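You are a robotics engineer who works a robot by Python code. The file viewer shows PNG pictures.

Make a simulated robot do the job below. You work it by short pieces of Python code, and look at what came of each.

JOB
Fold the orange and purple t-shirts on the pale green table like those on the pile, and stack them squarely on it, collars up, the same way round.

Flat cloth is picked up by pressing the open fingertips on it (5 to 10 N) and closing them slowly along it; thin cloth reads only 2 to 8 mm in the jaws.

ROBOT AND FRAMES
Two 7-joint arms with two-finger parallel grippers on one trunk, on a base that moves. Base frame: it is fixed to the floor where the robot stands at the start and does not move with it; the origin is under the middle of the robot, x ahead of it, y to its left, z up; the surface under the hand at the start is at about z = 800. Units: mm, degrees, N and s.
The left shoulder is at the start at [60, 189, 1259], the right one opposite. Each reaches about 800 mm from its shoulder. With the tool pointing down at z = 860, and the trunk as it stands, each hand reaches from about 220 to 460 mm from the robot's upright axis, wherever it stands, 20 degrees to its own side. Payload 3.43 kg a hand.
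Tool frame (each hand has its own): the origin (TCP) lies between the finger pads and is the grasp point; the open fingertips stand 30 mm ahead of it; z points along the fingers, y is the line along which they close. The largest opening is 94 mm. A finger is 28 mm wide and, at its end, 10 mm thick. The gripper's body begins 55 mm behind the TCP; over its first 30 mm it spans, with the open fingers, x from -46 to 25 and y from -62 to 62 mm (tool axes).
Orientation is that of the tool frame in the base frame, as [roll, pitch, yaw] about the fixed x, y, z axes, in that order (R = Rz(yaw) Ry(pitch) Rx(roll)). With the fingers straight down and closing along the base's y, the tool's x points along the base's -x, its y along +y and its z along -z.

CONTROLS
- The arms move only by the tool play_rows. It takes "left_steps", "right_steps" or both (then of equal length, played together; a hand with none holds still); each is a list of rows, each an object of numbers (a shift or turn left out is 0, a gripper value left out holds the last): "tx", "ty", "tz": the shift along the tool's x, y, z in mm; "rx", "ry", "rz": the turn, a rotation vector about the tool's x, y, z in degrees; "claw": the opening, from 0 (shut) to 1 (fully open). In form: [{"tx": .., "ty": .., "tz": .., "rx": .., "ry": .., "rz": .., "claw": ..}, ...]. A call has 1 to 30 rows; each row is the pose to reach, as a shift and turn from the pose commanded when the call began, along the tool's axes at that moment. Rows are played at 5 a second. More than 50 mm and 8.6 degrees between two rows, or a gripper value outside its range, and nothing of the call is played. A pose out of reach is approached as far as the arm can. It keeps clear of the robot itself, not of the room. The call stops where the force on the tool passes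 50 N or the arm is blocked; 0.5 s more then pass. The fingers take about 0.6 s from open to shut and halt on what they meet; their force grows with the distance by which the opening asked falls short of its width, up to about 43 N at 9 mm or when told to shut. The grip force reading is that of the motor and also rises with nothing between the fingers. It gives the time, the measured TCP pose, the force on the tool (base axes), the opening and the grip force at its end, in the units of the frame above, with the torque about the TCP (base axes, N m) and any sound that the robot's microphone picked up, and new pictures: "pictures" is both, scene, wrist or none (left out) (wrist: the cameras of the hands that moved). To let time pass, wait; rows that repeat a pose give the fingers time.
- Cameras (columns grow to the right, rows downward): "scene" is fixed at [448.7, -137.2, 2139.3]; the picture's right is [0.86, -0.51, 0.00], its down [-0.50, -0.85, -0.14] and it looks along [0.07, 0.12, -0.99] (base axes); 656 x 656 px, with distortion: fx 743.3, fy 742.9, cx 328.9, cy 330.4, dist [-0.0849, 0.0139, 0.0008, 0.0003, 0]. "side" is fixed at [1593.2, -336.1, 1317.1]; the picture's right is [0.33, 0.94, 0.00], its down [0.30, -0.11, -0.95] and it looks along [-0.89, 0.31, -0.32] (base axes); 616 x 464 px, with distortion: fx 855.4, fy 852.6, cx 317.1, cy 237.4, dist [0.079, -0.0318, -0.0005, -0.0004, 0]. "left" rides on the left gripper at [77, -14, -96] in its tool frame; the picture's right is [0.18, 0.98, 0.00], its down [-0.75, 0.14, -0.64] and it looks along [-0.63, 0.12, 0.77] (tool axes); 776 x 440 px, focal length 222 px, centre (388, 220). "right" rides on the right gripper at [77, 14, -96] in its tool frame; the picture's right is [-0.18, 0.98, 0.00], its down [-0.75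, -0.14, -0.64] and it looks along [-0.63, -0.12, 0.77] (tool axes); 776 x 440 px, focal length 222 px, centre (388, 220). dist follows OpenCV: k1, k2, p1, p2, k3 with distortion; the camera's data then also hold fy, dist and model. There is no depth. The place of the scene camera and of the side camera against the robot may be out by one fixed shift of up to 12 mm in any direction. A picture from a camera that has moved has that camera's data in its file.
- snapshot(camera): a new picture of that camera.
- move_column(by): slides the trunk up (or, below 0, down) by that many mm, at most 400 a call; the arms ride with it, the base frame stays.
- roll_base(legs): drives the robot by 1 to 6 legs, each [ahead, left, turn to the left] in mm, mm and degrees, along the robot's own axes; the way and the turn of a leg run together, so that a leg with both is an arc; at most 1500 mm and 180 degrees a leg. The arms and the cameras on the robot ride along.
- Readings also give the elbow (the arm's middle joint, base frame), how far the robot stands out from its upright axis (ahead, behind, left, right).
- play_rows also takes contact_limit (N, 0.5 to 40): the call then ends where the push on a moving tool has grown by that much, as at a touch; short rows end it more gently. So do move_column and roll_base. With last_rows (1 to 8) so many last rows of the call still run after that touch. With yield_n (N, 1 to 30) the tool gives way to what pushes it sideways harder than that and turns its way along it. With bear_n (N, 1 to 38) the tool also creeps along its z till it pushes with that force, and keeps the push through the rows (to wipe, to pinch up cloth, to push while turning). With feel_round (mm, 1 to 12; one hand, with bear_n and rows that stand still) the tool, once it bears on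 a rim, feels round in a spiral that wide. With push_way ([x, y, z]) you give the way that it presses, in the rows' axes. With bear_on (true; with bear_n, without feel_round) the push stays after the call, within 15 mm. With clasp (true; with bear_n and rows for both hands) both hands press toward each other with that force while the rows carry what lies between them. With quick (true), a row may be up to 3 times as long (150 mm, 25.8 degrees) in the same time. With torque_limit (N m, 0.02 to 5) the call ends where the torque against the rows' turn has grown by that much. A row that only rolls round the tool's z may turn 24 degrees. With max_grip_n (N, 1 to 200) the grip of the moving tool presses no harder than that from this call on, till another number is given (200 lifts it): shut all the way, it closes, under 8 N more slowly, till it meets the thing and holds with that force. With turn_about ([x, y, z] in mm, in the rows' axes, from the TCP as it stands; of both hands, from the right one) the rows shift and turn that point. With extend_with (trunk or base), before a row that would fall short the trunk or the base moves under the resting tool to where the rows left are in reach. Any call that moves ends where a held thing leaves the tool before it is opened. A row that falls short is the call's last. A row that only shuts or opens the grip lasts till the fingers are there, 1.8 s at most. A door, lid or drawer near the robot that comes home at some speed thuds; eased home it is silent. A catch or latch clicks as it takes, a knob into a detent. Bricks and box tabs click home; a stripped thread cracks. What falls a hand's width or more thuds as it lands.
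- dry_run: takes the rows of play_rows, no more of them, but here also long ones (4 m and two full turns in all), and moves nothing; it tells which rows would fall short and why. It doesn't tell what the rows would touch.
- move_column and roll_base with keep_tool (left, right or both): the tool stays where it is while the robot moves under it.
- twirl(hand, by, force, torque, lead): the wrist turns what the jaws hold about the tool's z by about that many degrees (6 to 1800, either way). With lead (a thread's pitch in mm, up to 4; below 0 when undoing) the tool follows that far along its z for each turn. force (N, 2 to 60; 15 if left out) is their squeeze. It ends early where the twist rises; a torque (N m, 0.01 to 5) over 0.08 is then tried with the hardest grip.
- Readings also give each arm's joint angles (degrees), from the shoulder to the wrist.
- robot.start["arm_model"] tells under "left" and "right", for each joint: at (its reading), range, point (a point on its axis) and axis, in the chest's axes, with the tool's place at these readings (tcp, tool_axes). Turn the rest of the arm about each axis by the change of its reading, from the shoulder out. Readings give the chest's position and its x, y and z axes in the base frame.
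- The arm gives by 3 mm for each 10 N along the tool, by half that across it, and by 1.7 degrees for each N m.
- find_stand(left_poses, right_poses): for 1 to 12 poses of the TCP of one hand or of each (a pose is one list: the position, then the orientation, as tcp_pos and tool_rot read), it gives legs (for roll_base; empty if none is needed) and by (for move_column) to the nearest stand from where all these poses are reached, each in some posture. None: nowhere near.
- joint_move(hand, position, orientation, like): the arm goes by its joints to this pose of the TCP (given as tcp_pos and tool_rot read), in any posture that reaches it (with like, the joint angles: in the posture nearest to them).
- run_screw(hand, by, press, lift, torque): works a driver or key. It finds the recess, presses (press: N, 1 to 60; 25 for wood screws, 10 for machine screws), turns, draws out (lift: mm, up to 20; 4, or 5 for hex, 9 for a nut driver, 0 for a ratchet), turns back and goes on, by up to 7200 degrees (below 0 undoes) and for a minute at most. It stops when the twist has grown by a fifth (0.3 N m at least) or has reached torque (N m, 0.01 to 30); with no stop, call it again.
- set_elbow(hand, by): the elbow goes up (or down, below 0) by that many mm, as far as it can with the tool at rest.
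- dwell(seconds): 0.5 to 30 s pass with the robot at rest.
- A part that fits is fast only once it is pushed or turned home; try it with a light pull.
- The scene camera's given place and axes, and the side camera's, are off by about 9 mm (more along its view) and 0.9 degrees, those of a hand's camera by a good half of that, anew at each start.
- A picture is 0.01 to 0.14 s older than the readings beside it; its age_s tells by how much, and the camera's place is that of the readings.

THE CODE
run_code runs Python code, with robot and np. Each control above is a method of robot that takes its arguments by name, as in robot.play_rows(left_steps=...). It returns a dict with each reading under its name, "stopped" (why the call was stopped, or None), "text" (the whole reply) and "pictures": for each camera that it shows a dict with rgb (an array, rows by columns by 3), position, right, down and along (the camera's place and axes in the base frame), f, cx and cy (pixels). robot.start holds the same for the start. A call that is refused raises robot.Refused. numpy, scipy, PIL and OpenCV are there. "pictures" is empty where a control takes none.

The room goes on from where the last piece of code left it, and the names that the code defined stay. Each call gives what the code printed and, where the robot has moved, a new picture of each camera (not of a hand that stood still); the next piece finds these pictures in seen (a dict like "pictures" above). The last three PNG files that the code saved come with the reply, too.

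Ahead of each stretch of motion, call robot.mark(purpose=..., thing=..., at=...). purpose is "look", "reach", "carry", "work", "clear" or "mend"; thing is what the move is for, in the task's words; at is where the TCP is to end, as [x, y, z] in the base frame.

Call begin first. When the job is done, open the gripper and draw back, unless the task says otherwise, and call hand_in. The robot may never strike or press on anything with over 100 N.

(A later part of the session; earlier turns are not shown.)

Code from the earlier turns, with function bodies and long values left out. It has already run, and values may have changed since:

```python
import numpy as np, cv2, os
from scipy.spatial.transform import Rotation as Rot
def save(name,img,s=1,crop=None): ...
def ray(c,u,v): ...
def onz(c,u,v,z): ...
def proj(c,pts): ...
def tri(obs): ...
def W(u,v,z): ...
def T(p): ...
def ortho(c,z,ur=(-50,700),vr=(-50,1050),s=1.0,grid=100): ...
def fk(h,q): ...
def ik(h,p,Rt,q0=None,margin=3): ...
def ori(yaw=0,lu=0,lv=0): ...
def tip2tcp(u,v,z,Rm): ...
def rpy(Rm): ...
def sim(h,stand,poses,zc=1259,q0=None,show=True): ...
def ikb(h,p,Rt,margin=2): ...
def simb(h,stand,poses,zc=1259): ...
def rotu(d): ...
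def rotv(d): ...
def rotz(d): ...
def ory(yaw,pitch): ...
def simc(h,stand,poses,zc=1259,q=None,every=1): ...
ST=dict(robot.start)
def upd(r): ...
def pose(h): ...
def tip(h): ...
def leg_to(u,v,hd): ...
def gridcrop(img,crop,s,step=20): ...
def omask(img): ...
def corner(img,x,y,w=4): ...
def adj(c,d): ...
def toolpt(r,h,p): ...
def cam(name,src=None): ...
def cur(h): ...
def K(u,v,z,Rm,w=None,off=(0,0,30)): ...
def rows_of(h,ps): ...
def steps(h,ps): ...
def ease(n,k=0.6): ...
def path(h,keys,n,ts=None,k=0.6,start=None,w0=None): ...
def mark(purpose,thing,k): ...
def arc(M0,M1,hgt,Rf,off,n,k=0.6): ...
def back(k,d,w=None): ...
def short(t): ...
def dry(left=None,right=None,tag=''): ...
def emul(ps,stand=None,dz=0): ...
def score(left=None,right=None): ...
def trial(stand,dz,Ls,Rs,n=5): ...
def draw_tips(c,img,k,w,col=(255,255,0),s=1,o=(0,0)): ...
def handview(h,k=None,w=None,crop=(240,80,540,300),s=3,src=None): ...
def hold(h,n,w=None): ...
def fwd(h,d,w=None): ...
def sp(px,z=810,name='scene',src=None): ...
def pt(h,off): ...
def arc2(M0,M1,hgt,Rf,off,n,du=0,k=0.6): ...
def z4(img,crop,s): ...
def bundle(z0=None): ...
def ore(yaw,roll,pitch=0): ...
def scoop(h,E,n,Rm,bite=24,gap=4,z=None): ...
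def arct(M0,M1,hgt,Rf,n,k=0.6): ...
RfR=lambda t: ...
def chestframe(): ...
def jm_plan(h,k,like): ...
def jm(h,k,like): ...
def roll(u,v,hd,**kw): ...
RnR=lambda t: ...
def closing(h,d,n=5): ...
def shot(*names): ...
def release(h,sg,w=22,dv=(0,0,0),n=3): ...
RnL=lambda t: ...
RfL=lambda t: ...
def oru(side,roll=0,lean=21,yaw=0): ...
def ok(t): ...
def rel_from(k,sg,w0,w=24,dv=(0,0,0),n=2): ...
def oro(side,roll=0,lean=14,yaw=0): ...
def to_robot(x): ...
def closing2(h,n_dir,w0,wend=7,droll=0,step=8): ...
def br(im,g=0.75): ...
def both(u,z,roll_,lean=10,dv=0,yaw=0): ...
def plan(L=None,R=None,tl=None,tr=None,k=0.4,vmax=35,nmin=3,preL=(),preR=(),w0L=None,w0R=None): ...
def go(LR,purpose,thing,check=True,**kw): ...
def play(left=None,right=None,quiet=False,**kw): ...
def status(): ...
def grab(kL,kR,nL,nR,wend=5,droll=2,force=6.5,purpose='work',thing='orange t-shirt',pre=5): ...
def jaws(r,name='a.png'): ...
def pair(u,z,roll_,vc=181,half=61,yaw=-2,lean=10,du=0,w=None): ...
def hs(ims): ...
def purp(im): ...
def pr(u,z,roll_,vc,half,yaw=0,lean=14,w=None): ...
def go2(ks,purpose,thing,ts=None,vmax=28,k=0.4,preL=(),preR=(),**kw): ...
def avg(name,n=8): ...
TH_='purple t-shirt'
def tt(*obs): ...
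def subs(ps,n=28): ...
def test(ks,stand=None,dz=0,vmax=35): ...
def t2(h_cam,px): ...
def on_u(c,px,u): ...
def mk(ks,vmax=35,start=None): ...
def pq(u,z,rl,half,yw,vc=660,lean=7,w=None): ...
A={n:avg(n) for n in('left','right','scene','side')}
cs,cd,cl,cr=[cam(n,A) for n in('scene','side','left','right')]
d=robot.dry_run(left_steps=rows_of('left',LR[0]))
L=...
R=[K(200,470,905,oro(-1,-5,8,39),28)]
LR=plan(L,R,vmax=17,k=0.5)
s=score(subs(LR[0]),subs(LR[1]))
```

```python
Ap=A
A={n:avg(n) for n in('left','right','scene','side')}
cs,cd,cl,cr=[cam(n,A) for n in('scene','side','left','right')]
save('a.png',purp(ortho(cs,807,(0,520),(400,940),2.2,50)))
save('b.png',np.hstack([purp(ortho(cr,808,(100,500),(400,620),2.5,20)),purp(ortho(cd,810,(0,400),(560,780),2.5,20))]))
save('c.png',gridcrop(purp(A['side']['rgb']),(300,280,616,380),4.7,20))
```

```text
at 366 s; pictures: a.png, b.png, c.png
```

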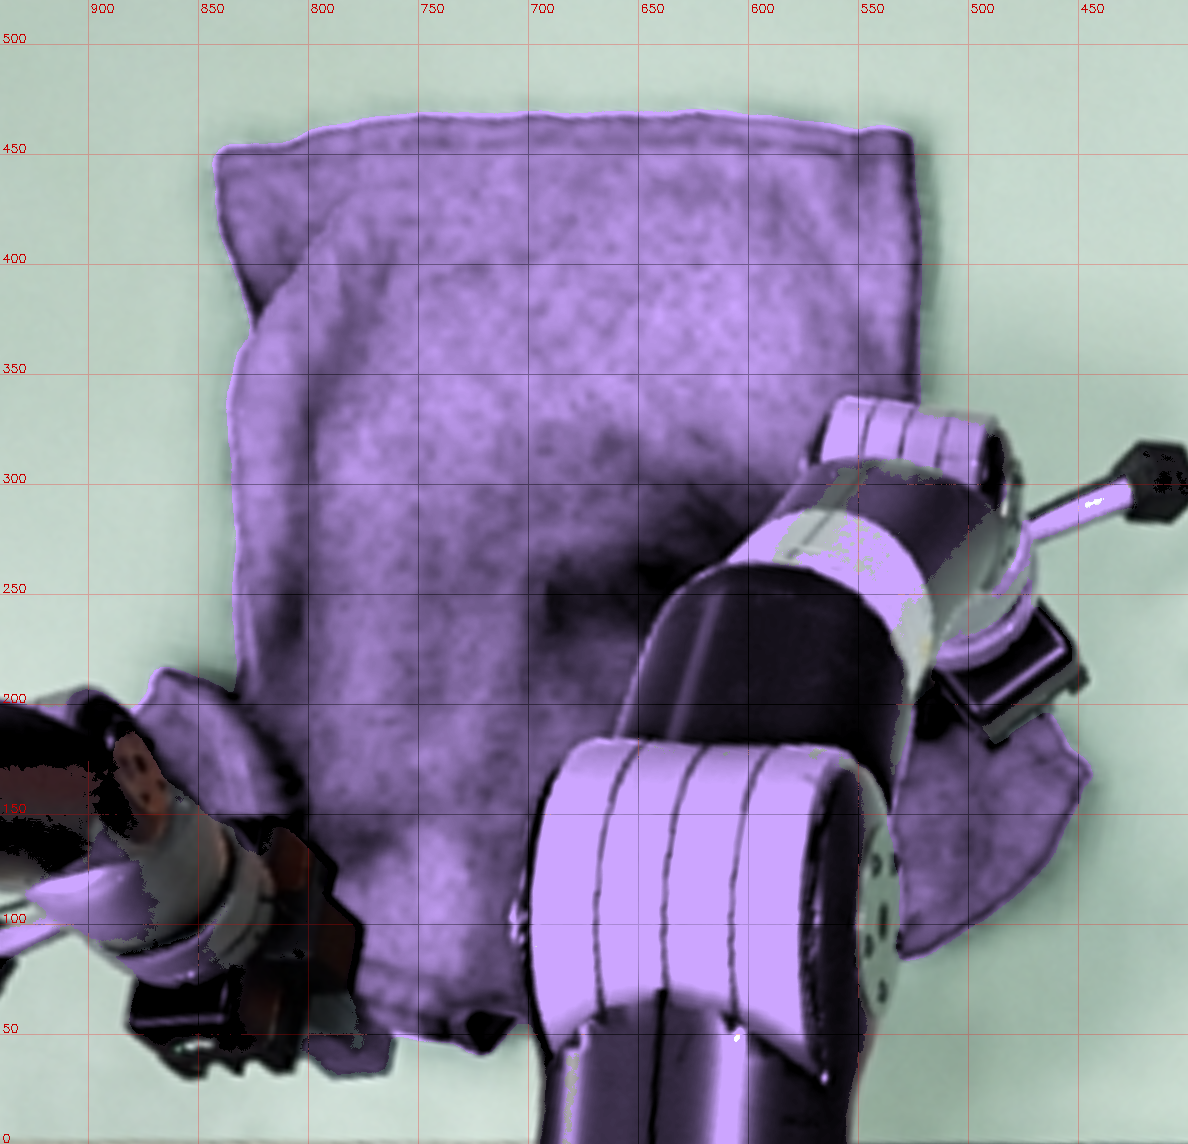

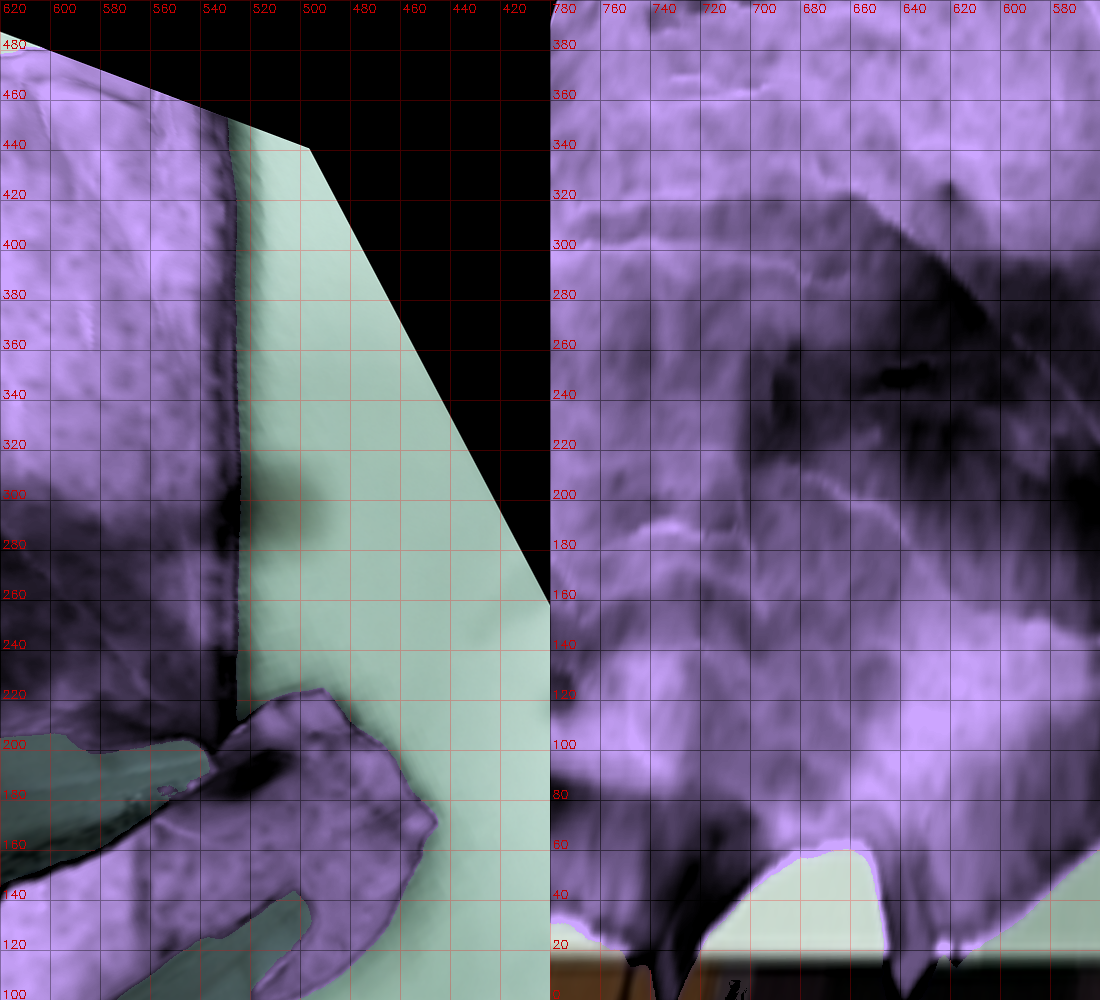

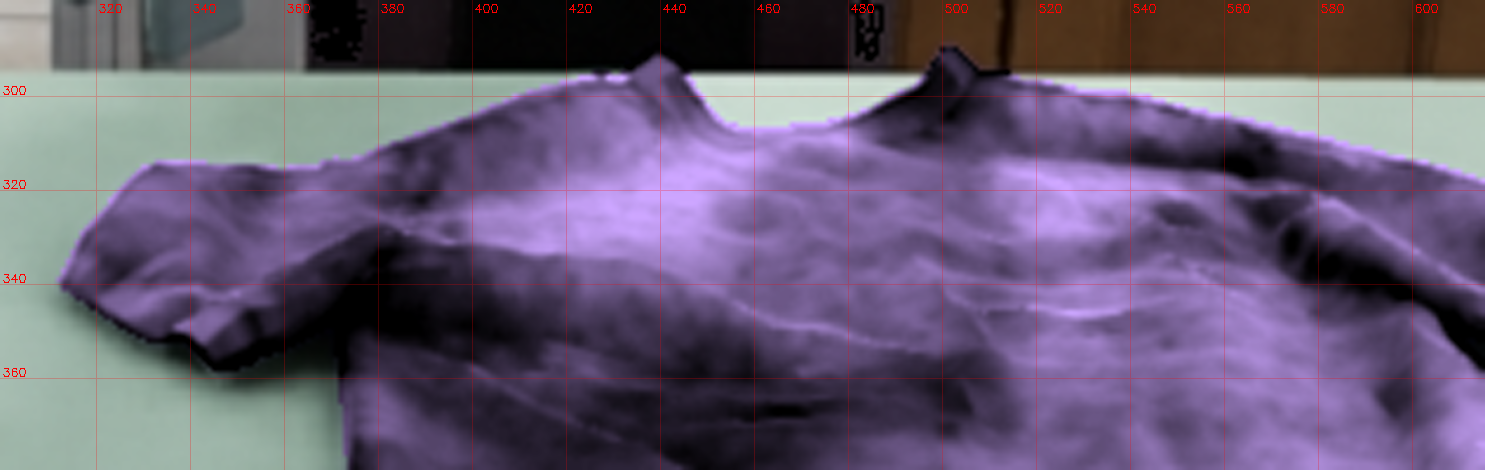

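```python
def armpts(h,k,stand=None,q0=None):
    p,Rm,_=emul([k],stand)[0]; c,Rc=chestframe()
    q,e1,e2=ik(h,Rc.T@(p-c),Rc.T@Rm,q0 if q0 is not None else [0,40,45,70,0,25,0],margin=1)
    t,Rt,pts=fk(h,q)
    ch=np.vstack([pts[1:4],pts[4:7],t-55*Rt[:,2]]); cam_=t+Rt@np.array([77,0,-96])
    segs=[(ch[i],ch[i+1]) for i in range(len(ch)-1)]+[(pts[6],cam_)]
    return np.vstack([np.linspace(a,b,8) for a,b in segs]),q,e1
def clear(kL,kR,stand=None):
    a,qa,ea=armpts('left',kL,stand); b,qb,eb=armpts('right',kR,stand)
    d=np.linalg.norm(a[:,None]-b[None],axis=2); i,j=np.unravel_index(d.argmin(),d.shape)
    return int(d.min()),int(i//8),int(j//8),int(max(ea,eb))
print('now',clear((*pose('left'),0),(*pose('right'),0)))
def foldrows(sd,Mc,Mh,vf,yc,n=16,rc=22,rh=35,pc=(0,0),ph=(0,0),short_=8,zc=(803,826),zh=(803,816),yh=0):
    """sd=+1: right side goes to +v; sd=-1: left side goes to -v. Mc, Mh: material points of cuff and hem corner"""
    Mc1=(Mc[0],2*vf[0]-Mc[1]-sd*short_,zc[1]); Mh1=(Mh[0],2*vf[1]-Mh[1],zh[1])
    C=arct((*Mc,zc[0]),Mc1,0.6*abs(vf[0]-Mc[1]),lambda t:ore(yc*(1-2*t),sd*(3-(3+rc)*t),pc[0]+(pc[1]-pc[0])*t),n)
    H=arct((*Mh,zh[0]),Mh1,0.7*abs(vf[1]-Mh[1]),lambda t:ore(yh*(1-2*t),sd*(3-(3+rh)*t),ph[0]+(ph[1]-ph[0])*t),n)
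    return C,H
for stand in[(-50,680,0),(-70,660,0),(-90,640,0),(-70,680,-5)]:
    C,H=foldrows(1,(183,484),(444,548),(594,598),40,pc=(0,-8),ph=(8,8))
    print('R',stand,score(emul(H,stand),emul(C,stand)),[clear(H[i],C[i],stand) for i in(0,8,15)])
    C,H=foldrows(-1,(180,872),(438,819),(764,768),-40,pc=(0,-8),ph=(8,8))
    print('L',stand,score(emul(C,stand),emul(H,stand)),[clear(C[i],H[i],stand) for i in(0,8,15)])
```

```text
now (323, 5, 5, 0)
R (-50, 680, 0) r 13x r1 joint 3, 7 at its end 16.0mm [(167, 2, 3, 0), (120, 1, 3, 0), (91, 2, 3, 0)]
L (-50, 680, 0) l 14x r1 joint 3 at its end 21.0mm [(156, 3, 2, 0), (114, 3, 1, 0), (87, 3, 2, 0)]
R (-70, 660, 0) r 8x r4 joint 3, 7 at its end 16.0mm [(162, 2, 3, 0), (115, 1, 3, 0), (94, 2, 3, 0)]
L (-70, 660, 0) l 12x r1 joint 3 at its end 8.0mm [(169, 5, 6, 0), (120, 3, 1, 0), (89, 3, 2, 0)]
R (-90, 640, 0) r 7x r10 the arm would meet the other arm 20.0mm [(158, 2, 3, 0), (112, 1, 3, 0), (96, 2, 3, 0)]
L (-90, 640, 0) l 6x r11 the arm would meet the other arm 4.0mm | r 3x r1 the arm would meet the robot's body 21.0mm [(162, 5, 6, 11), (123, 3, 2, 0), (93, 3, 2, 0)]
R (-70, 680, -5) r 6x r11 joint 5 at its end 23.0mm [(173, 2, 3, 0), (125, 1, 3, 0), (100, 2, 3, 0)]
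L (-70, 680, -5) l 14x r1 joint 3, 7 at its end 10.0mm [(161, 3, 3, 0), (110, 3, 2, 0), (82, 3, 2, 0)]
at 366 s; pictures: scene, side
```

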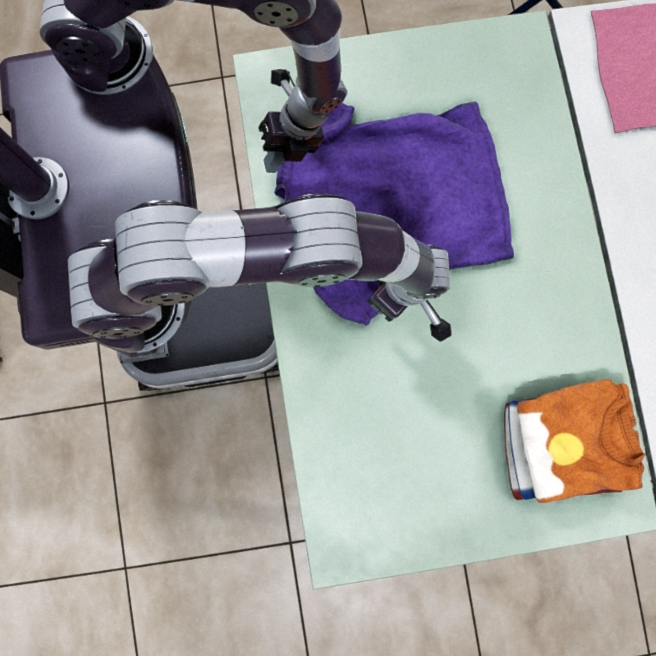

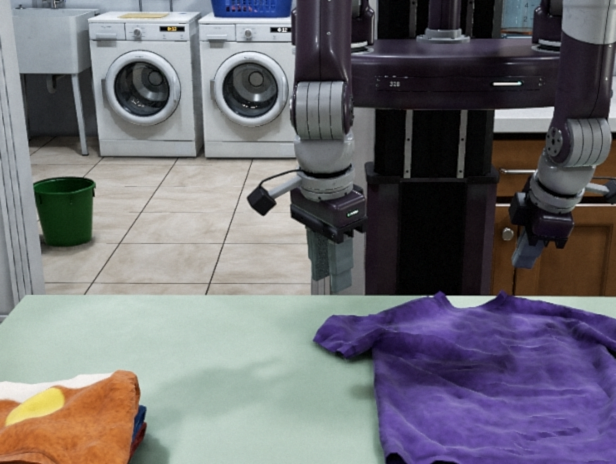

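```python
import time
def legclear(st):
    out=[]
    for lg in((45,55),(45,957)):
        d=np.array(lg)-st[:2]; h=np.radians(st[2]); x=d[0]*np.cos(h)+d[1]*np.sin(h); y=-d[0]*np.sin(h)+d[1]*np.cos(h)
        out.append(max(abs(y)-209,x-230,-x-300))
    return int(min(out))
def armq(h,k,stand):
    p,Rm,_=emul([k],stand)[0]; c,Rc=chestframe(); p=Rc.T@(p-c); Rm=Rc.T@Rm
    w=p-205*Rm[:,2]; sg=1 if h=='left' else -1
    a=np.degrees(np.arctan2(w[1]-sg*189,w[0]-58)); yaw=np.degrees(np.arctan2(Rm[0,1]*-1,Rm[1,1]))
    d=np.hypot(w[1]-sg*189,w[0]-58)
    q0=[a*sg,np.interp(d,[200,550],[20,80]),np.interp(d,[200,550],[75,18]),np.interp(d,[200,550],[75,35]),0,np.interp(d,[200,550],[10,45]),sg*(yaw-a)]
    q,e1,e2=ik(h,p,Rm,q0,margin=2)
    t,Rt,pts=fk(h,q); ch=np.vstack([pts[1:7],t-55*Rt[:,2]]); cam_=t+Rt@np.array([77,0,-96])
    segs=[(ch[i],ch[i+1]) for i in range(len(ch)-1)]+[(pts[6],cam_)]
    return np.vstack([np.linspace(a,b,8) for a,b in segs]),q,e1+e2*3,d
def clear(kL,kR,stand=None):
    a,qa,ea,da=armq('left',kL,stand); b,qb,eb,db=armq('right',kR,stand)
    d=np.linalg.norm(a[:,None]-b[None],axis=2)
    return int(d.min()),int(ea),int(eb),int(da),int(db)
t0=time.time()
CR,HR=foldrows(1,(183,484),(444,548),(594,598),40,rc=22,rh=30,pc=(-5,0),ph=(5,15))
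CL,HL=foldrows(-1,(180,872),(438,819),(764,768),-40,rc=15,rh=30,pc=(0,-8),ph=(10,8))
for st in[(-70,440,15),(-70,440,25),(-50,400,25),(-50,400,35),(-60,470,20),(-60,420,20),(-80,400,15)]:
    print('R',st,legclear(np.array(st)),[clear(CR[i],HR[i],st) for i in(0,7,15)])
for st in[(-40,480,40),(-40,520,35),(-50,540,30),(-50,560,25),(-30,500,45),(-60,580,20),(-40,540,40)]:
    print('L',st,legclear(np.array(st)),[clear(CL[i],HL[i],st) for i in(0,7,15)])
print(time.time()-t0)
```

```text
R (-70, 440, 15) 192 [(115, 0, 0, 302, 467), (149, 0, 0, 251, 525), (127, 0, 63, 322, 597)]
R (-70, 440, 25) 188 [(134, 0, 0, 332, 432), (160, 0, 0, 286, 490), (128, 0, 43, 355, 564)]
R (-50, 400, 25) 143 [(137, 0, 0, 297, 440), (161, 0, 0, 268, 508), (133, 0, 60, 353, 587)]
R (-50, 400, 35) 128 [(154, 0, 0, 327, 406), (161, 0, 0, 302, 473), (132, 0, 40, 387, 553)]
R (-60, 470, 20) 212 [(131, 0, 0, 324, 424), (157, 0, 0, 262, 479), (126, 0, 34, 319, 550)]
R (-60, 420, 20) 169 [(126, 0, 0, 299, 453), (158, 0, 0, 259, 516), (131, 0, 61, 337, 591)]
R (-80, 400, 15) 156 [(114, 0, 0, 293, 498), (152, 0, 11, 263, 561), (132, 0, 90, 349, 635)]
L (-40, 480, 40) 141 [(165, 0, 0, 368, 525), (157, 0, 0, 319, 434), (134, 0, 0, 358, 356)]
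L (-40, 520, 35) 100 [(165, 0, 0, 329, 508), (157, 0, 0, 295, 421), (134, 0, 0, 348, 348)]
L (-50, 540, 30) 104 [(165, 0, 0, 312, 515), (157, 0, 0, 286, 430), (134, 0, 0, 347, 362)]
L (-50, 560, 25) 110 [(165, 0, 0, 286, 516), (157, 0, 0, 269, 434), (132, 0, 0, 338, 369)]
L (-30, 500, 45) 146 [(165, 0, 0, 366, 485), (157, 0, 0, 322, 395), (134, 0, 0, 365, 320)]
L (-60, 580, 20) 109 [(165, 0, 0, 271, 523), (157, 0, 0, 264, 445), (125, 0, 0, 339, 385)]
L (-40, 540, 40) 103 [(165, 0, 0, 337, 474), (157, 0, 0, 310, 389), (134, 0, 0, 367, 322)]
2.197324752807617
at 366 s; pictures: none, as the robot has not moved
```

```python
def chk(C,H,st,tag):
    up=lambda k:[back(k,70)]
    print(tag,st,[clear(C[i],H[i],st) for i in(0,7,15)],score(emul(up(H[0])*0+up(C[0])+C,st),emul(up(H[0])+H,st)))
for st in[(-45,500,30),(-45,490,25),(-40,480,30),(-50,510,25),(-40,500,35),(-55,510,30)]:
    CR,HR=foldrows(1,(183,484),(444,548),(594,598),40,rc=22,rh=26,pc=(-8,4),ph=(3,15))
    CL,HL=foldrows(-1,(180,872),(438,819),(764,768),-40,rc=18,rh=30,pc=(0,0),ph=(10,4))
    chk(CR,HR,st,'R'); chk(CL,HL,st,'L')
```

```text
R (-45, 500, 30) [(154, 0, 0, 358, 369), (163, 0, 0, 284, 411), (140, 0, 0, 321, 472)] OK
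L (-45, 500, 30) [(166, 0, 0, 327, 545), (167, 0, 0, 268, 462), (141, 0, 0, 323, 394)] OK
R (-45, 490, 25) [(151, 0, 0, 340, 390), (163, 0, 0, 265, 435), (140, 0, 0, 307, 497)] OK
L (-45, 490, 25) [(164, 0, 17, 317, 571), (167, 0, 0, 252, 486), (141, 0, 0, 305, 417)] r 2x r2 joint 6 at its end 57.0mm
R (-40, 480, 30) [(160, 0, 0, 343, 374), (163, 0, 0, 275, 421), (140, 0, 0, 322, 485)] OK
L (-40, 480, 30) [(165, 0, 8, 335, 559), (167, 0, 0, 267, 474), (146, 0, 0, 314, 402)] r 1x r2 joint 6 at its end 13.0mm
R (-50, 510, 25) [(152, 0, 0, 355, 385), (163, 0, 0, 275, 425), (140, 0, 0, 307, 484)] OK
L (-50, 510, 25) [(165, 0, 5, 310, 557), (167, 0, 0, 254, 475), (136, 0, 0, 315, 409)] r 1x r2 joint 6 at its end 9.0mm
R (-40, 500, 35) [(145, 0, 0, 366, 349), (163, 0, 0, 294, 390), (140, 0, 0, 334, 451)] l 3x r2 the arm would meet the robot's body 6.0mm
L (-40, 500, 35) [(166, 0, 0, 339, 525), (167, 0, 0, 280, 441), (145, 0, 0, 334, 373)] OK
R (-55, 510, 30) [(150, 0, 0, 372, 373), (163, 0, 0, 296, 412), (140, 0, 0, 329, 470)] OK
L (-55, 510, 30) [(166, 0, 0, 330, 542), (167, 0, 0, 277, 461), (138, 0, 0, 336, 396)] OK
at 366 s; pictures: scene, side
```

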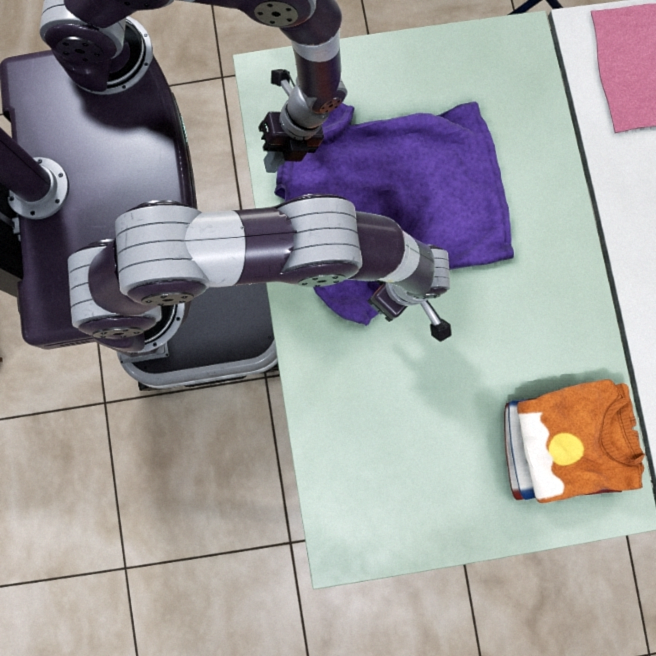

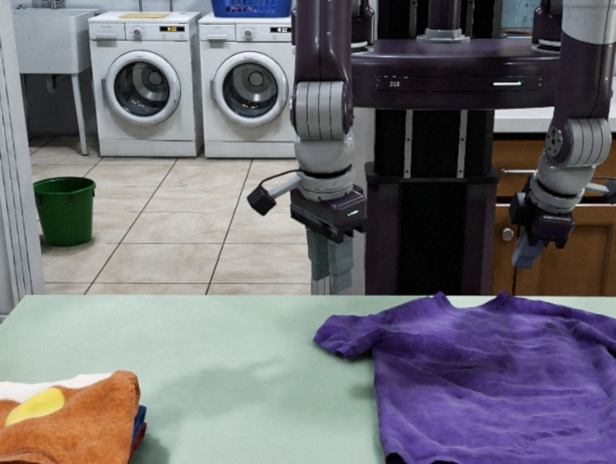

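```python
FL=Rot.from_euler('z',180,degrees=True).as_matrix()
flip=lambda ps:[(p,Rm@FL,w) for p,Rm,w in ps]
st=(-48,505,30)
CR,HR=foldrows(1,(183,484),(444,548),(594,598),40,rc=22,rh=30,pc=(-8,2),ph=(3,12)); HR=flip(HR)
CL,HL=foldrows(-1,(180,872),(438,819),(764,768),-40,rc=18,rh=30,pc=(0,0),ph=(10,4)); HL=flip(HL)
sR=score(None,emul([back(HR[0],70)]+HR,st)); sL=score(None,emul([back(HL[0],70)]+HL,st)); print(sR,sL)
if sR=='OK':
    mark('reach',TH_,K(197,467,880,ore(40,3,-8)))
    r=roll(*st); status()
    if not r['stopped']:
        kL=K(194,474,875,ore(40,3,-8),29); kR=K(444,536,878,ore(0,3,3)@FL,29)
        LR=plan([K(160,620,900,ore(-15,0,-15),20),kL],[kR],vmax=36,k=0.5)
        print([clear(LR[0][i],LR[1][i]) for i in(0,len(LR[0])//2,-1)])
        r=go(LR,'reach',TH_,pictures='both')
```

```text
OK r 3x r15 joint 4, 7 at its end 9.0mm
t 368.7 base [-43. 504.] 30.0 chest 1259
  l [138.6 713.4 864.7] w 0.0 gf 33.5 F [-0.1, -0.2, -0.7] q [-12, 41, 49, 87, 28, 30, -103]
  r [416.3 552.7 904.6] w 28.5 gf 0.2 F [-0.6, 0.0, 0.5] q [2, 34, 52, 68, 5, 35, -135]
[(318, 0, 0, 308, 399), (190, 0, 0, 324, 380), (145, 0, 0, 379, 363)]
left off by 117.7
right off by 15.6
["stopped in row 11 (left hand): the arm was blocked (arm near the robot's body); the commanded pose is now the measured one"]
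t 371.4 base [-43. 504.] 30.0 chest 1259
  l [166.6 589.  899.6] w 22.1 gf 0.0 F [-0.1, -0.6, -0.4] q [-51, 44, 26, 105, 9, 19, 10]
  r [433.  541.7 888.9] w 28.5 gf 0.0 F [-0.5, 0.0, 0.3] q [4, 32, 56, 70, 3, 23, -148]
at 371 s; pictures: scene, right, left, side
```

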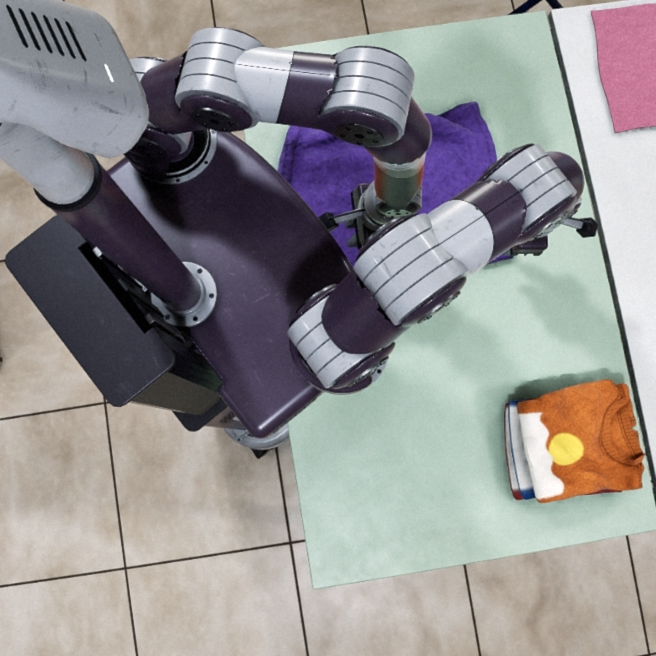

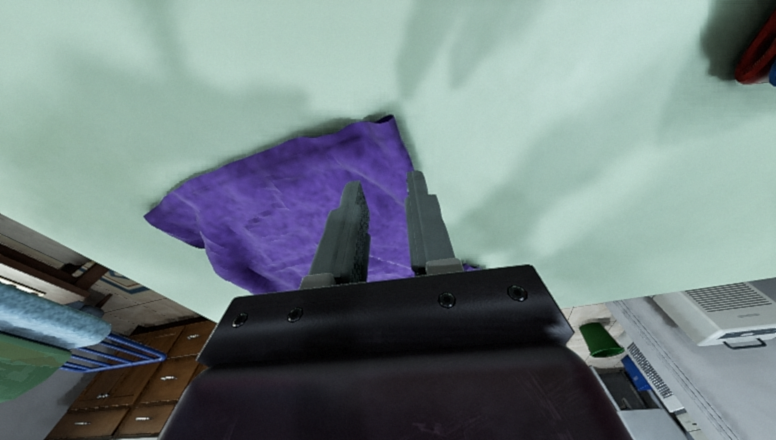

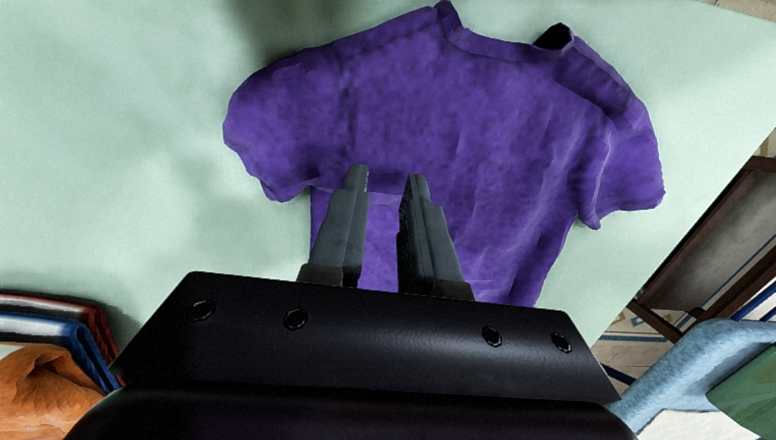

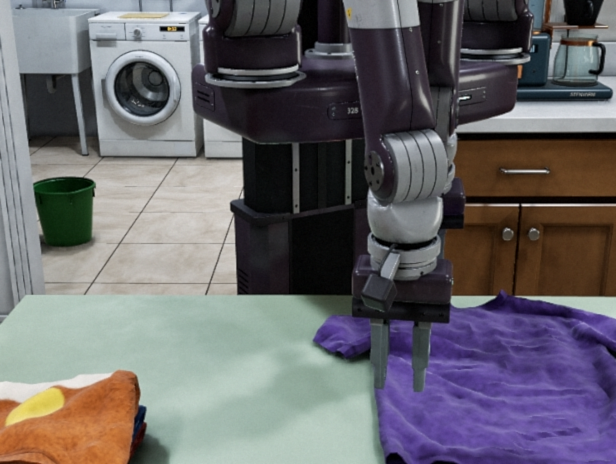

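```python
c,Rc=chestframe(); cs=cam('scene')
out=np.array([Rc.T@(onz(cs,*px,1165)-c) for px in[(228,133),(260,165),(290,197),(320,230),(345,262),(352,275)]]); print(out.round(0))
t,Rt,pts=fk('left',ST['left_joint angles']); print(pts.round(0),t.round(0))
def chestd(P):
    x,y,z=P.T; front=np.interp(abs(y),[0,100,190,260],[138,132,125,100])
    dx=np.maximum(x-front,0); dz=np.maximum(np.maximum(z+90,-150-z),0); return int(np.hypot(dx,dz).min())
def links(pts): return np.vstack([np.linspace(pts[i],pts[i+1],10) for i in(3,4,5)])
print('now',chestd(links(pts)))
def cd_(h,k,st): return chestd(armq(h,k,st)[0][16:40])
for st in[None,(-80,485,30),(-90,500,25),(-80,500,20),(-70,510,15),(-100,480,30),(-90,480,22)]:
    CR,HR=foldrows(1,(183,484),(444,548),(594,598),40,rc=22,rh=26,pc=(-8,2),ph=(3,15)); HR=flip(HR)
    print(st,[cd_('left',k,st) for k in(back(CR[0],70),CR[0],CR[5],CR[8],CR[15])],[clear(CR[i],HR[i],st) for i in(0,7,15)])
```

```text
[[ 131.  141.  -94.]
 [ 136.   75.  -94.]
 [ 139.   13.  -94.]
 [ 141.  -50.  -94.]
 [ 139. -106.  -93.]
 [ 135. -126.  -93.]]
[[  58.  188. -100.]
 [  58.  188.    0.]
 [ 128.  103.  115.]
 [ 229.  -22.  137.]
 [ 256.  -54.   54.]
 [ 267.  -67. -130.]
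 [ 254.  -57. -198.]] [ 229.  -37. -329.]
now 126
None [86, 70, 91, 135, 203] [(153, 0, 0, 362, 370), (175, 0, 0, 291, 410), (141, 0, 0, 329, 471)]
(-80, 485, 30) [123, 104, 128, 171, 218] [(150, 0, 0, 384, 412), (166, 0, 0, 324, 451), (139, 0, 1, 370, 509)]
(-90, 500, 25) [134, 115, 134, 172, 217] [(138, 0, 0, 387, 430), (158, 0, 0, 320, 467), (136, 0, 6, 359, 521)]
(-80, 500, 20) [136, 118, 129, 162, 215] [(131, 0, 0, 364, 438), (155, 0, 0, 294, 476), (135, 0, 13, 332, 531)]
(-70, 510, 15) [132, 115, 119, 148, 204] [(124, 0, 0, 348, 442), (153, 0, 0, 271, 479), (134, 0, 14, 303, 534)]
(-100, 480, 30) [139, 119, 145, 188, 221] [(144, 0, 0, 399, 432), (160, 0, 0, 343, 470), (136, 0, 10, 390, 526)]
(-90, 480, 22) [146, 128, 142, 179, 223] [(130, 0, 0, 368, 449), (154, 0, 0, 307, 490), (136, 0, 22, 353, 547)]
at 371 s; pictures: none, as the robot has not moved
```

```python
res=[]
t0=time.time()
for su in(-80,-100,-120):
  for sv in(440,470,500):
    for hd in(26,32,38,44):
      st=(su,sv,hd)
      for p0 in(-10,-18):
        c0=K(188,488,803,ore(40,1,p0)); h0=K(444,548,803,ore(0,6,0)@FL); h1=K(444,648,816,ore(0,-20,14)@FL)
        ch=min(cd_('left',c0,st),cd_('left',K(205,470,803,ore(40,1,p0)),st)); cl_=clear(c0,h0,st); e=armq('right',h1,st)
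        res.append((min(ch-125,cl_[0]-135,(520-e[3])*0.7),st,p0,ch,cl_[0],int(e[3]),int(e[2])))
res.sort(key=lambda x:-x[0])
for x in res[:12]: print(x)
print(time.time()-t0)
```

```text
(np.float64(5.904786149889741), (-100, 500, 26), -18, 131, 162, 511, 0)
(4, (-100, 470, 32), -18, 129, 170, 513, 0)
(2, (-80, 500, 26), -18, 127, 165, 497, 0)
(2, (-100, 440, 38), -18, 127, 179, 515, 0)
(1, (-80, 440, 38), -18, 126, 180, 502, 0)
(1, (-80, 470, 32), -18, 126, 173, 500, 0)
(np.float64(-0.484514775482387), (-80, 470, 26), -10, 127, 156, 520, 0)
(np.float64(-0.484514775482387), (-80, 470, 26), -18, 138, 163, 520, 0)
(-1, (-100, 500, 26), -10, 124, 153, 511, 0)
(np.float64(-2.505148910284356), (-80, 440, 32), -10, 129, 164, 523, 0)
(np.float64(-2.505148910284356), (-80, 440, 32), -18, 139, 171, 523, 0)
(-3, (-100, 470, 32), -10, 122, 162, 513, 0)
8.821557998657227
at 371 s; pictures: none, as the robot has not moved
```

```python
st=(-95,472,27)
CR,HR=foldrows(1,(186,486),(444,548),(594,598),40,rc=22,rh=20,pc=(-18,-4),ph=(3,19)); HR=flip(HR)
print([cd_('left',k,st) for k in(back(CR[0],60),CR[0],CR[3],CR[5],CR[8],CR[15])],[clear(CR[i],HR[i],st) for i in(0,4,7,11,15)])
s=score(emul([back(CR[0],70)]+CR,st),emul([back(HR[0],70)]+HR,st)); print(s)
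if s=='OK':
    kL=back(K(197,474,803,ore(40,2,-18),29),55); kR=back(K(444,536,806,ore(0,3,3)@FL,29),55)
    mark('reach',TH_,kL)
    r=roll(*st); status()
    if not r['stopped']:
        LR=plan([K(178,515,885,ore(25,1,-20),26),kL],[K(425,515,880,ore(-3,3,3)@FL,29),kR],vmax=22,k=0.6)
        print([(cd_('left',LR[0][i],None),clear(LR[0][i],LR[1][i])[0]) for i in range(0,len(LR[0]),2)])
        r=go(LR,'reach',TH_,pictures='both')
```

```text
[178, 144, 162, 176, 212, 227] [(146, 0, 0, 404, 440), (133, 0, 0, 384, 446), (137, 0, 0, 363, 467), (127, 0, 0, 374, 500), (106, 0, 0, 394, 511)]
OK
t 373.0 base [-97. 467.] 27.2 chest 1259
  l [118.9 546.2 899.5] w 22.1 gf 0.0 F [-0.6, -0.6, -0.7] q [-51, 44, 26, 105, 9, 19, 10]
  r [382.3 484.7 888.9] w 28.5 gf 0.1 F [-0.3, 0.1, 0.4] q [4, 32, 56, 70, 3, 23, -148]
[(134, 182), (159, 179), (180, 159), (177, 151)]
t 375.1 base [-96. 468.] 27.2 chest 1259
  l [211.9 483.7 855.6] w 28.1 gf 0.0 F [0.1, 0.2, -0.6] q [-47, 63, 17, 81, 28, 33, 35]
  r [441.4 534.  860.8] w 28.5 gf 0.1 F [-0.6, -0.3, 0.1] q [1, 47, 49, 56, 3, 24, -156]
at 375 s; pictures: scene, right, left, side
```

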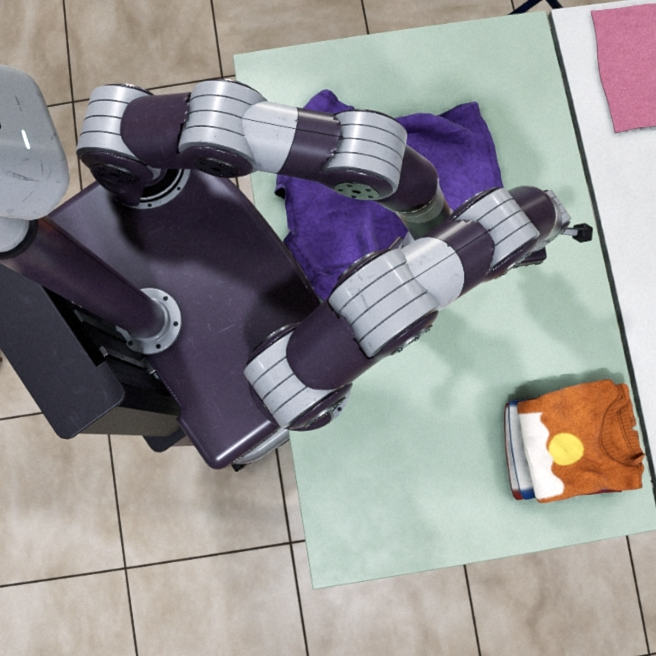

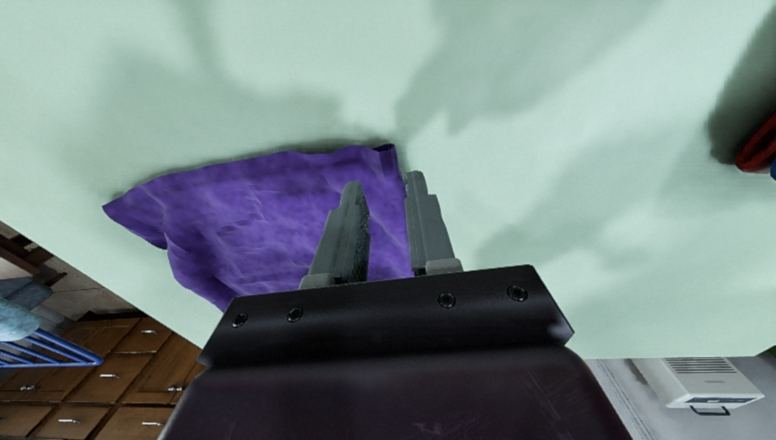

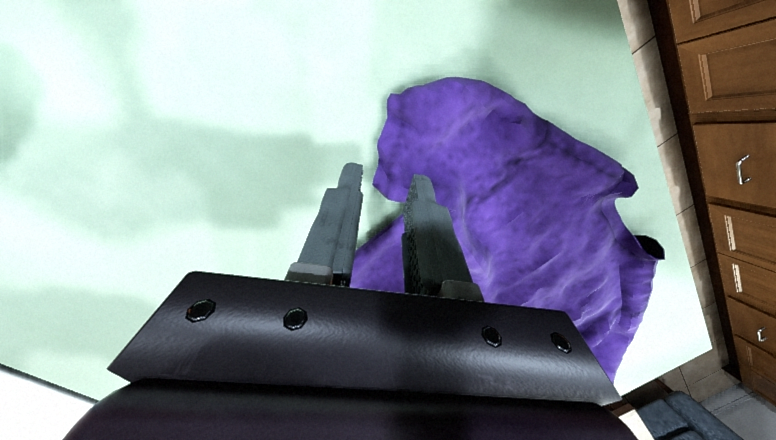

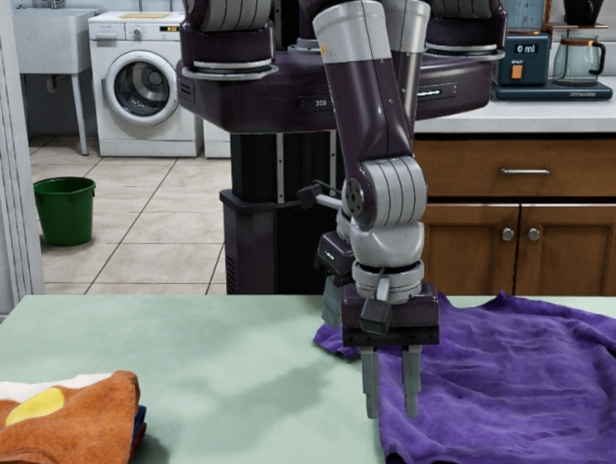

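```python
cl,cr=cam('left'),cam('right')
save('a.png',np.hstack([purp(ortho(cl,807,(20,260),(420,760),2.6,20)),purp(ortho(cr,808,(360,480),(490,610),5.2,20))]))
for rc,pc1,yc1,rh,ph1 in[(22,10,-40,20,15),(22,18,-40,20,15),(15,12,-40,20,12),(25,18,-30,18,12),(22,14,-30,22,18),(25,22,-40,24,20)]:
    c1=K(186,694,826,ore(yc1,-rc,pc1)); h1=K(444,648,816,ore(0,-rh,ph1)@FL)
    print(rc,pc1,yc1,rh,ph1,clear(c1,h1),cd_('left',c1,None))
```

```text
22 10 -40 20 15 (175, 0, 0, 359, 520) 215
22 18 -40 20 15 (206, 0, 0, 342, 520) 200
15 12 -40 20 12 (196, 0, 2, 332, 529) 196
25 18 -30 18 12 (234, 0, 0, 332, 523) 191
22 14 -30 22 18 (193, 0, 0, 334, 517) 195
25 22 -40 24 20 (195, 0, 0, 343, 517) 199
at 375 s; pictures: a.png
```

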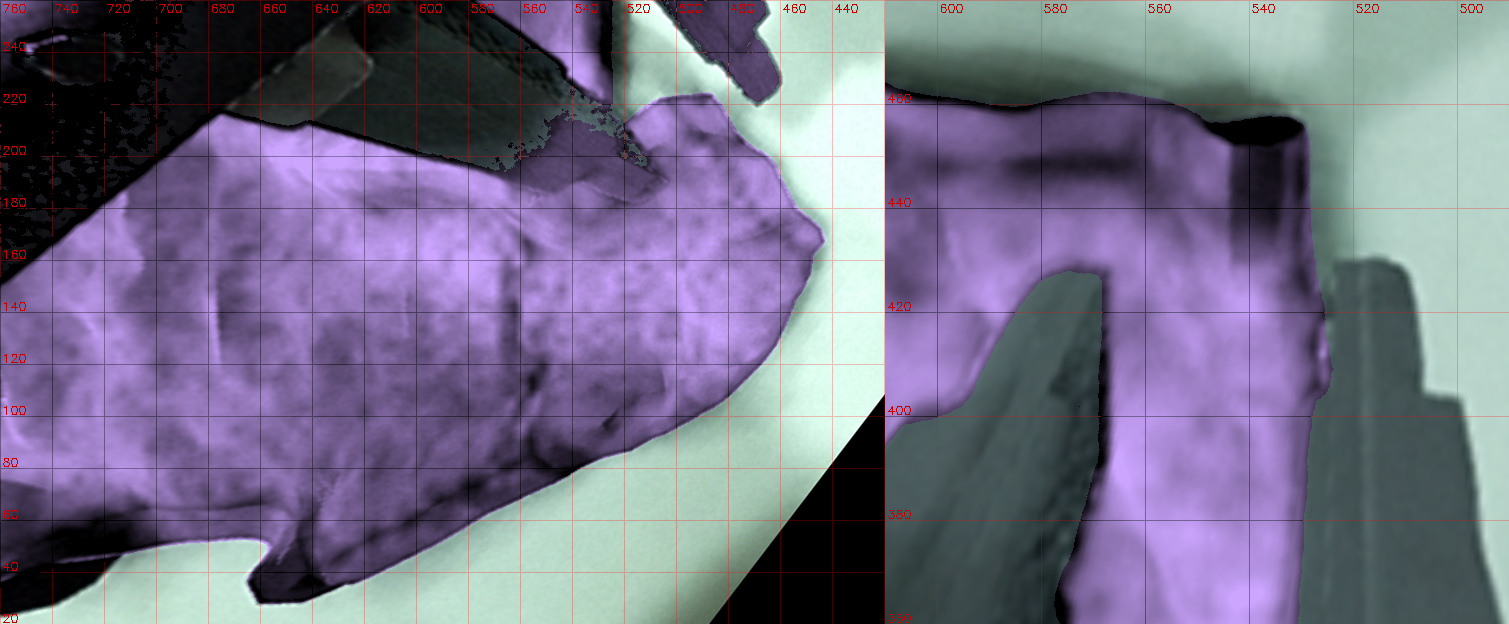

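```python
nC=np.array([-np.sin(np.radians(38)),np.cos(np.radians(38))]); nH=np.array([0,1.])
kL,_=scoop('left',(193,460),nC,ore(38,2,-16),24,5,805)
kR,_=scoop('right',(441,528),nH,ore(0,3,2)@FL,24,5,805)
print(cd_('left',kL,None),clear(kL,kR))
r=grab(kL,kR,nC,nH,wend=3,droll=1,purpose='work',thing=TH_)
if r: jaws(r)
```

```text
132 (148, 0, 0, 407, 435)
t 376.6 base [-96. 468.] 27.2 chest 1259
  l [188.4 468.7 807.2] w 28.1 gf 0.0 F [-0.1, -0.5, -0.2] q [-51, 68, 20, 78, 30, 27, 34]
  r [441.6 537.7 808.1] w 28.5 gf 0.0 F [-0.2, -0.2, 0.1] q [1, 58, 46, 49, 4, 24, -157]
pressed {'left': (np.float64(802.1), 7.3), 'right': (np.float64(804.0), 5.6)}
t 379.1 base [-96. 468.] 27.2 chest 1259
  l [179.2 476.4 802.6] w 2.1 gf 42.3 F [-0.9, -1.8, 7.8] q [-51, 68, 21, 78, 30, 26, 33]
  r [442.4 550.7 804.6] w 2.5 gf 43.2 F [-0.7, -1.6, 5.4] q [0, 60, 45, 47, 6, 24, -158]
at 379 s; pictures: scene, right, left, side, a.png
```

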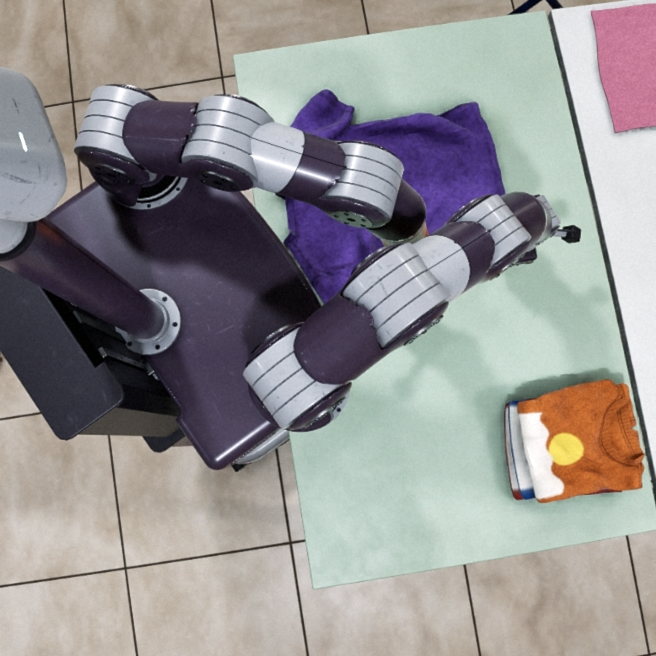

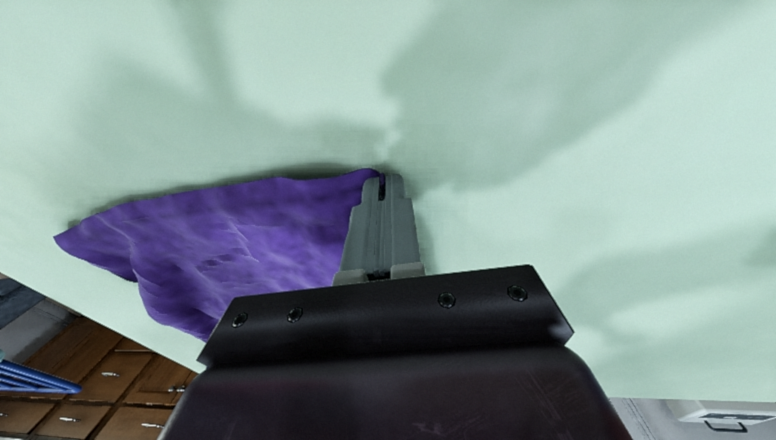

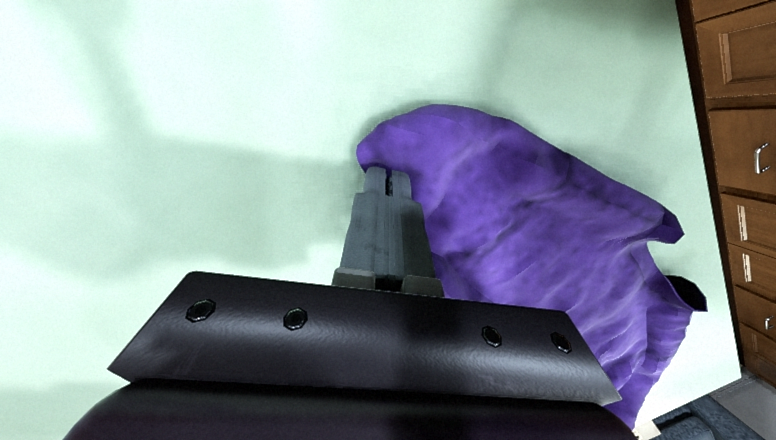

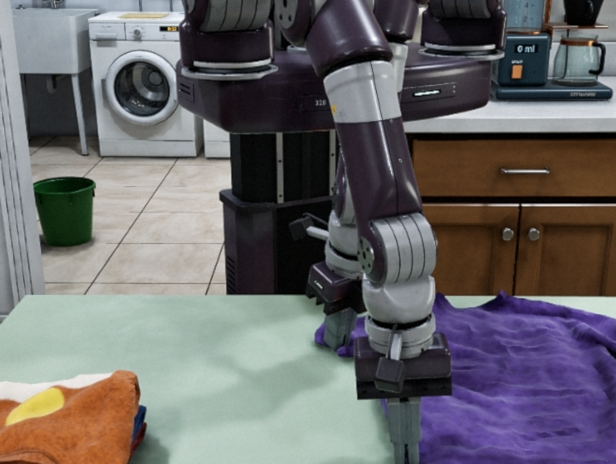

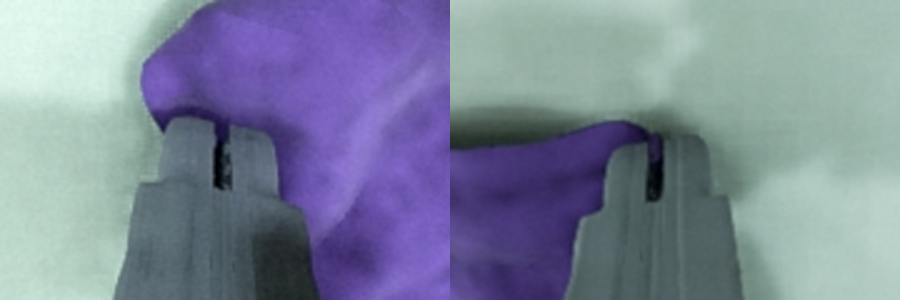

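```python
n=20
tl,tr=tip('left'),tip('right')
C=arct(tl,(181,700,826),72,lambda t:ore(38-73*t,3-27*t,-16+32*t**0.8),n)
H=arct(tr,(442,646,819),34,lambda t:ore(0,4-26*t,2+16*t)@FL,n)
print(steps('left',C),steps('right',H),[(cd_('left',C[i],None),clear(C[i],H[i])[0]) for i in range(0,n,2)])
cl_=min(clear(C[i],H[i])[0] for i in range(n)); ch=min(cd_('left',C[i],None) for i in range(n))
if cl_>=140 and ch>=128 and max(steps('left',C)[1],steps('right',H)[1])<8.5:
    r=go((C,H),'work',TH_,pictures='both')
```

```text
(np.float64(23.8), np.float64(5.1)) (np.float64(10.7), np.float64(2.0)) [(133, 143), (132, 136), (131, 134), (133, 147), (142, 172), (158, 194), (179, 203), (194, 208), (200, 206), (202, 201)]
at 379 s; pictures: none, as the robot has not moved
```

```python
C=arct(tl,(181,700,826),72,lambda t:ore(38-73*t,3-27*t**0.7,-16+32*t),n)
H=arct(tr,(442,646,819),34,lambda t:ore(0,4-26*t**1.8,2+16*t**1.8)@FL,n)
print(steps('left',C),steps('right',H),[(cd_('left',C[i],None),clear(C[i],H[i])[0]) for i in range(0,n,2)],[clear(C[i],H[i])[2] for i in range(n)])
cl_=min(clear(C[i],H[i])[0] for i in range(n)); ch=min(cd_('left',C[i],None) for i in range(n))
if cl_>=140 and ch>=128 and max(steps('left',C)[1],steps('right',H)[1])<8.5:
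    r=go((C,H),'work',TH_,pictures='both')
```

```text
(np.float64(23.6), np.float64(5.0)) (np.float64(10.7), np.float64(2.5)) [(133, 148), (136, 150), (136, 155), (141, 171), (153, 194), (170, 211), (189, 217), (201, 218), (204, 211), (203, 202)] [0, 0, 0, 0, 0, 0, 0, 0, 0, 0, 0, 0, 0, 0, 0, 0, 0, 0, 0, 0]
t 384.2 base [-96. 468.] 27.2 chest 1255
  l [181.6 701.6 823.4] w 1.9 gf 42.1 F [0.4, 0.5, 0.0] q [-2, 40, 75, 49, 44, 38, -97]
  r [441.1 646.7 816.4] w 2.5 gf 42.8 F [-0.6, 0.1, -0.5] q [-24, 84, 23, 30, -35, 55, -110]
at 384 s; pictures: scene, right, left, side
```

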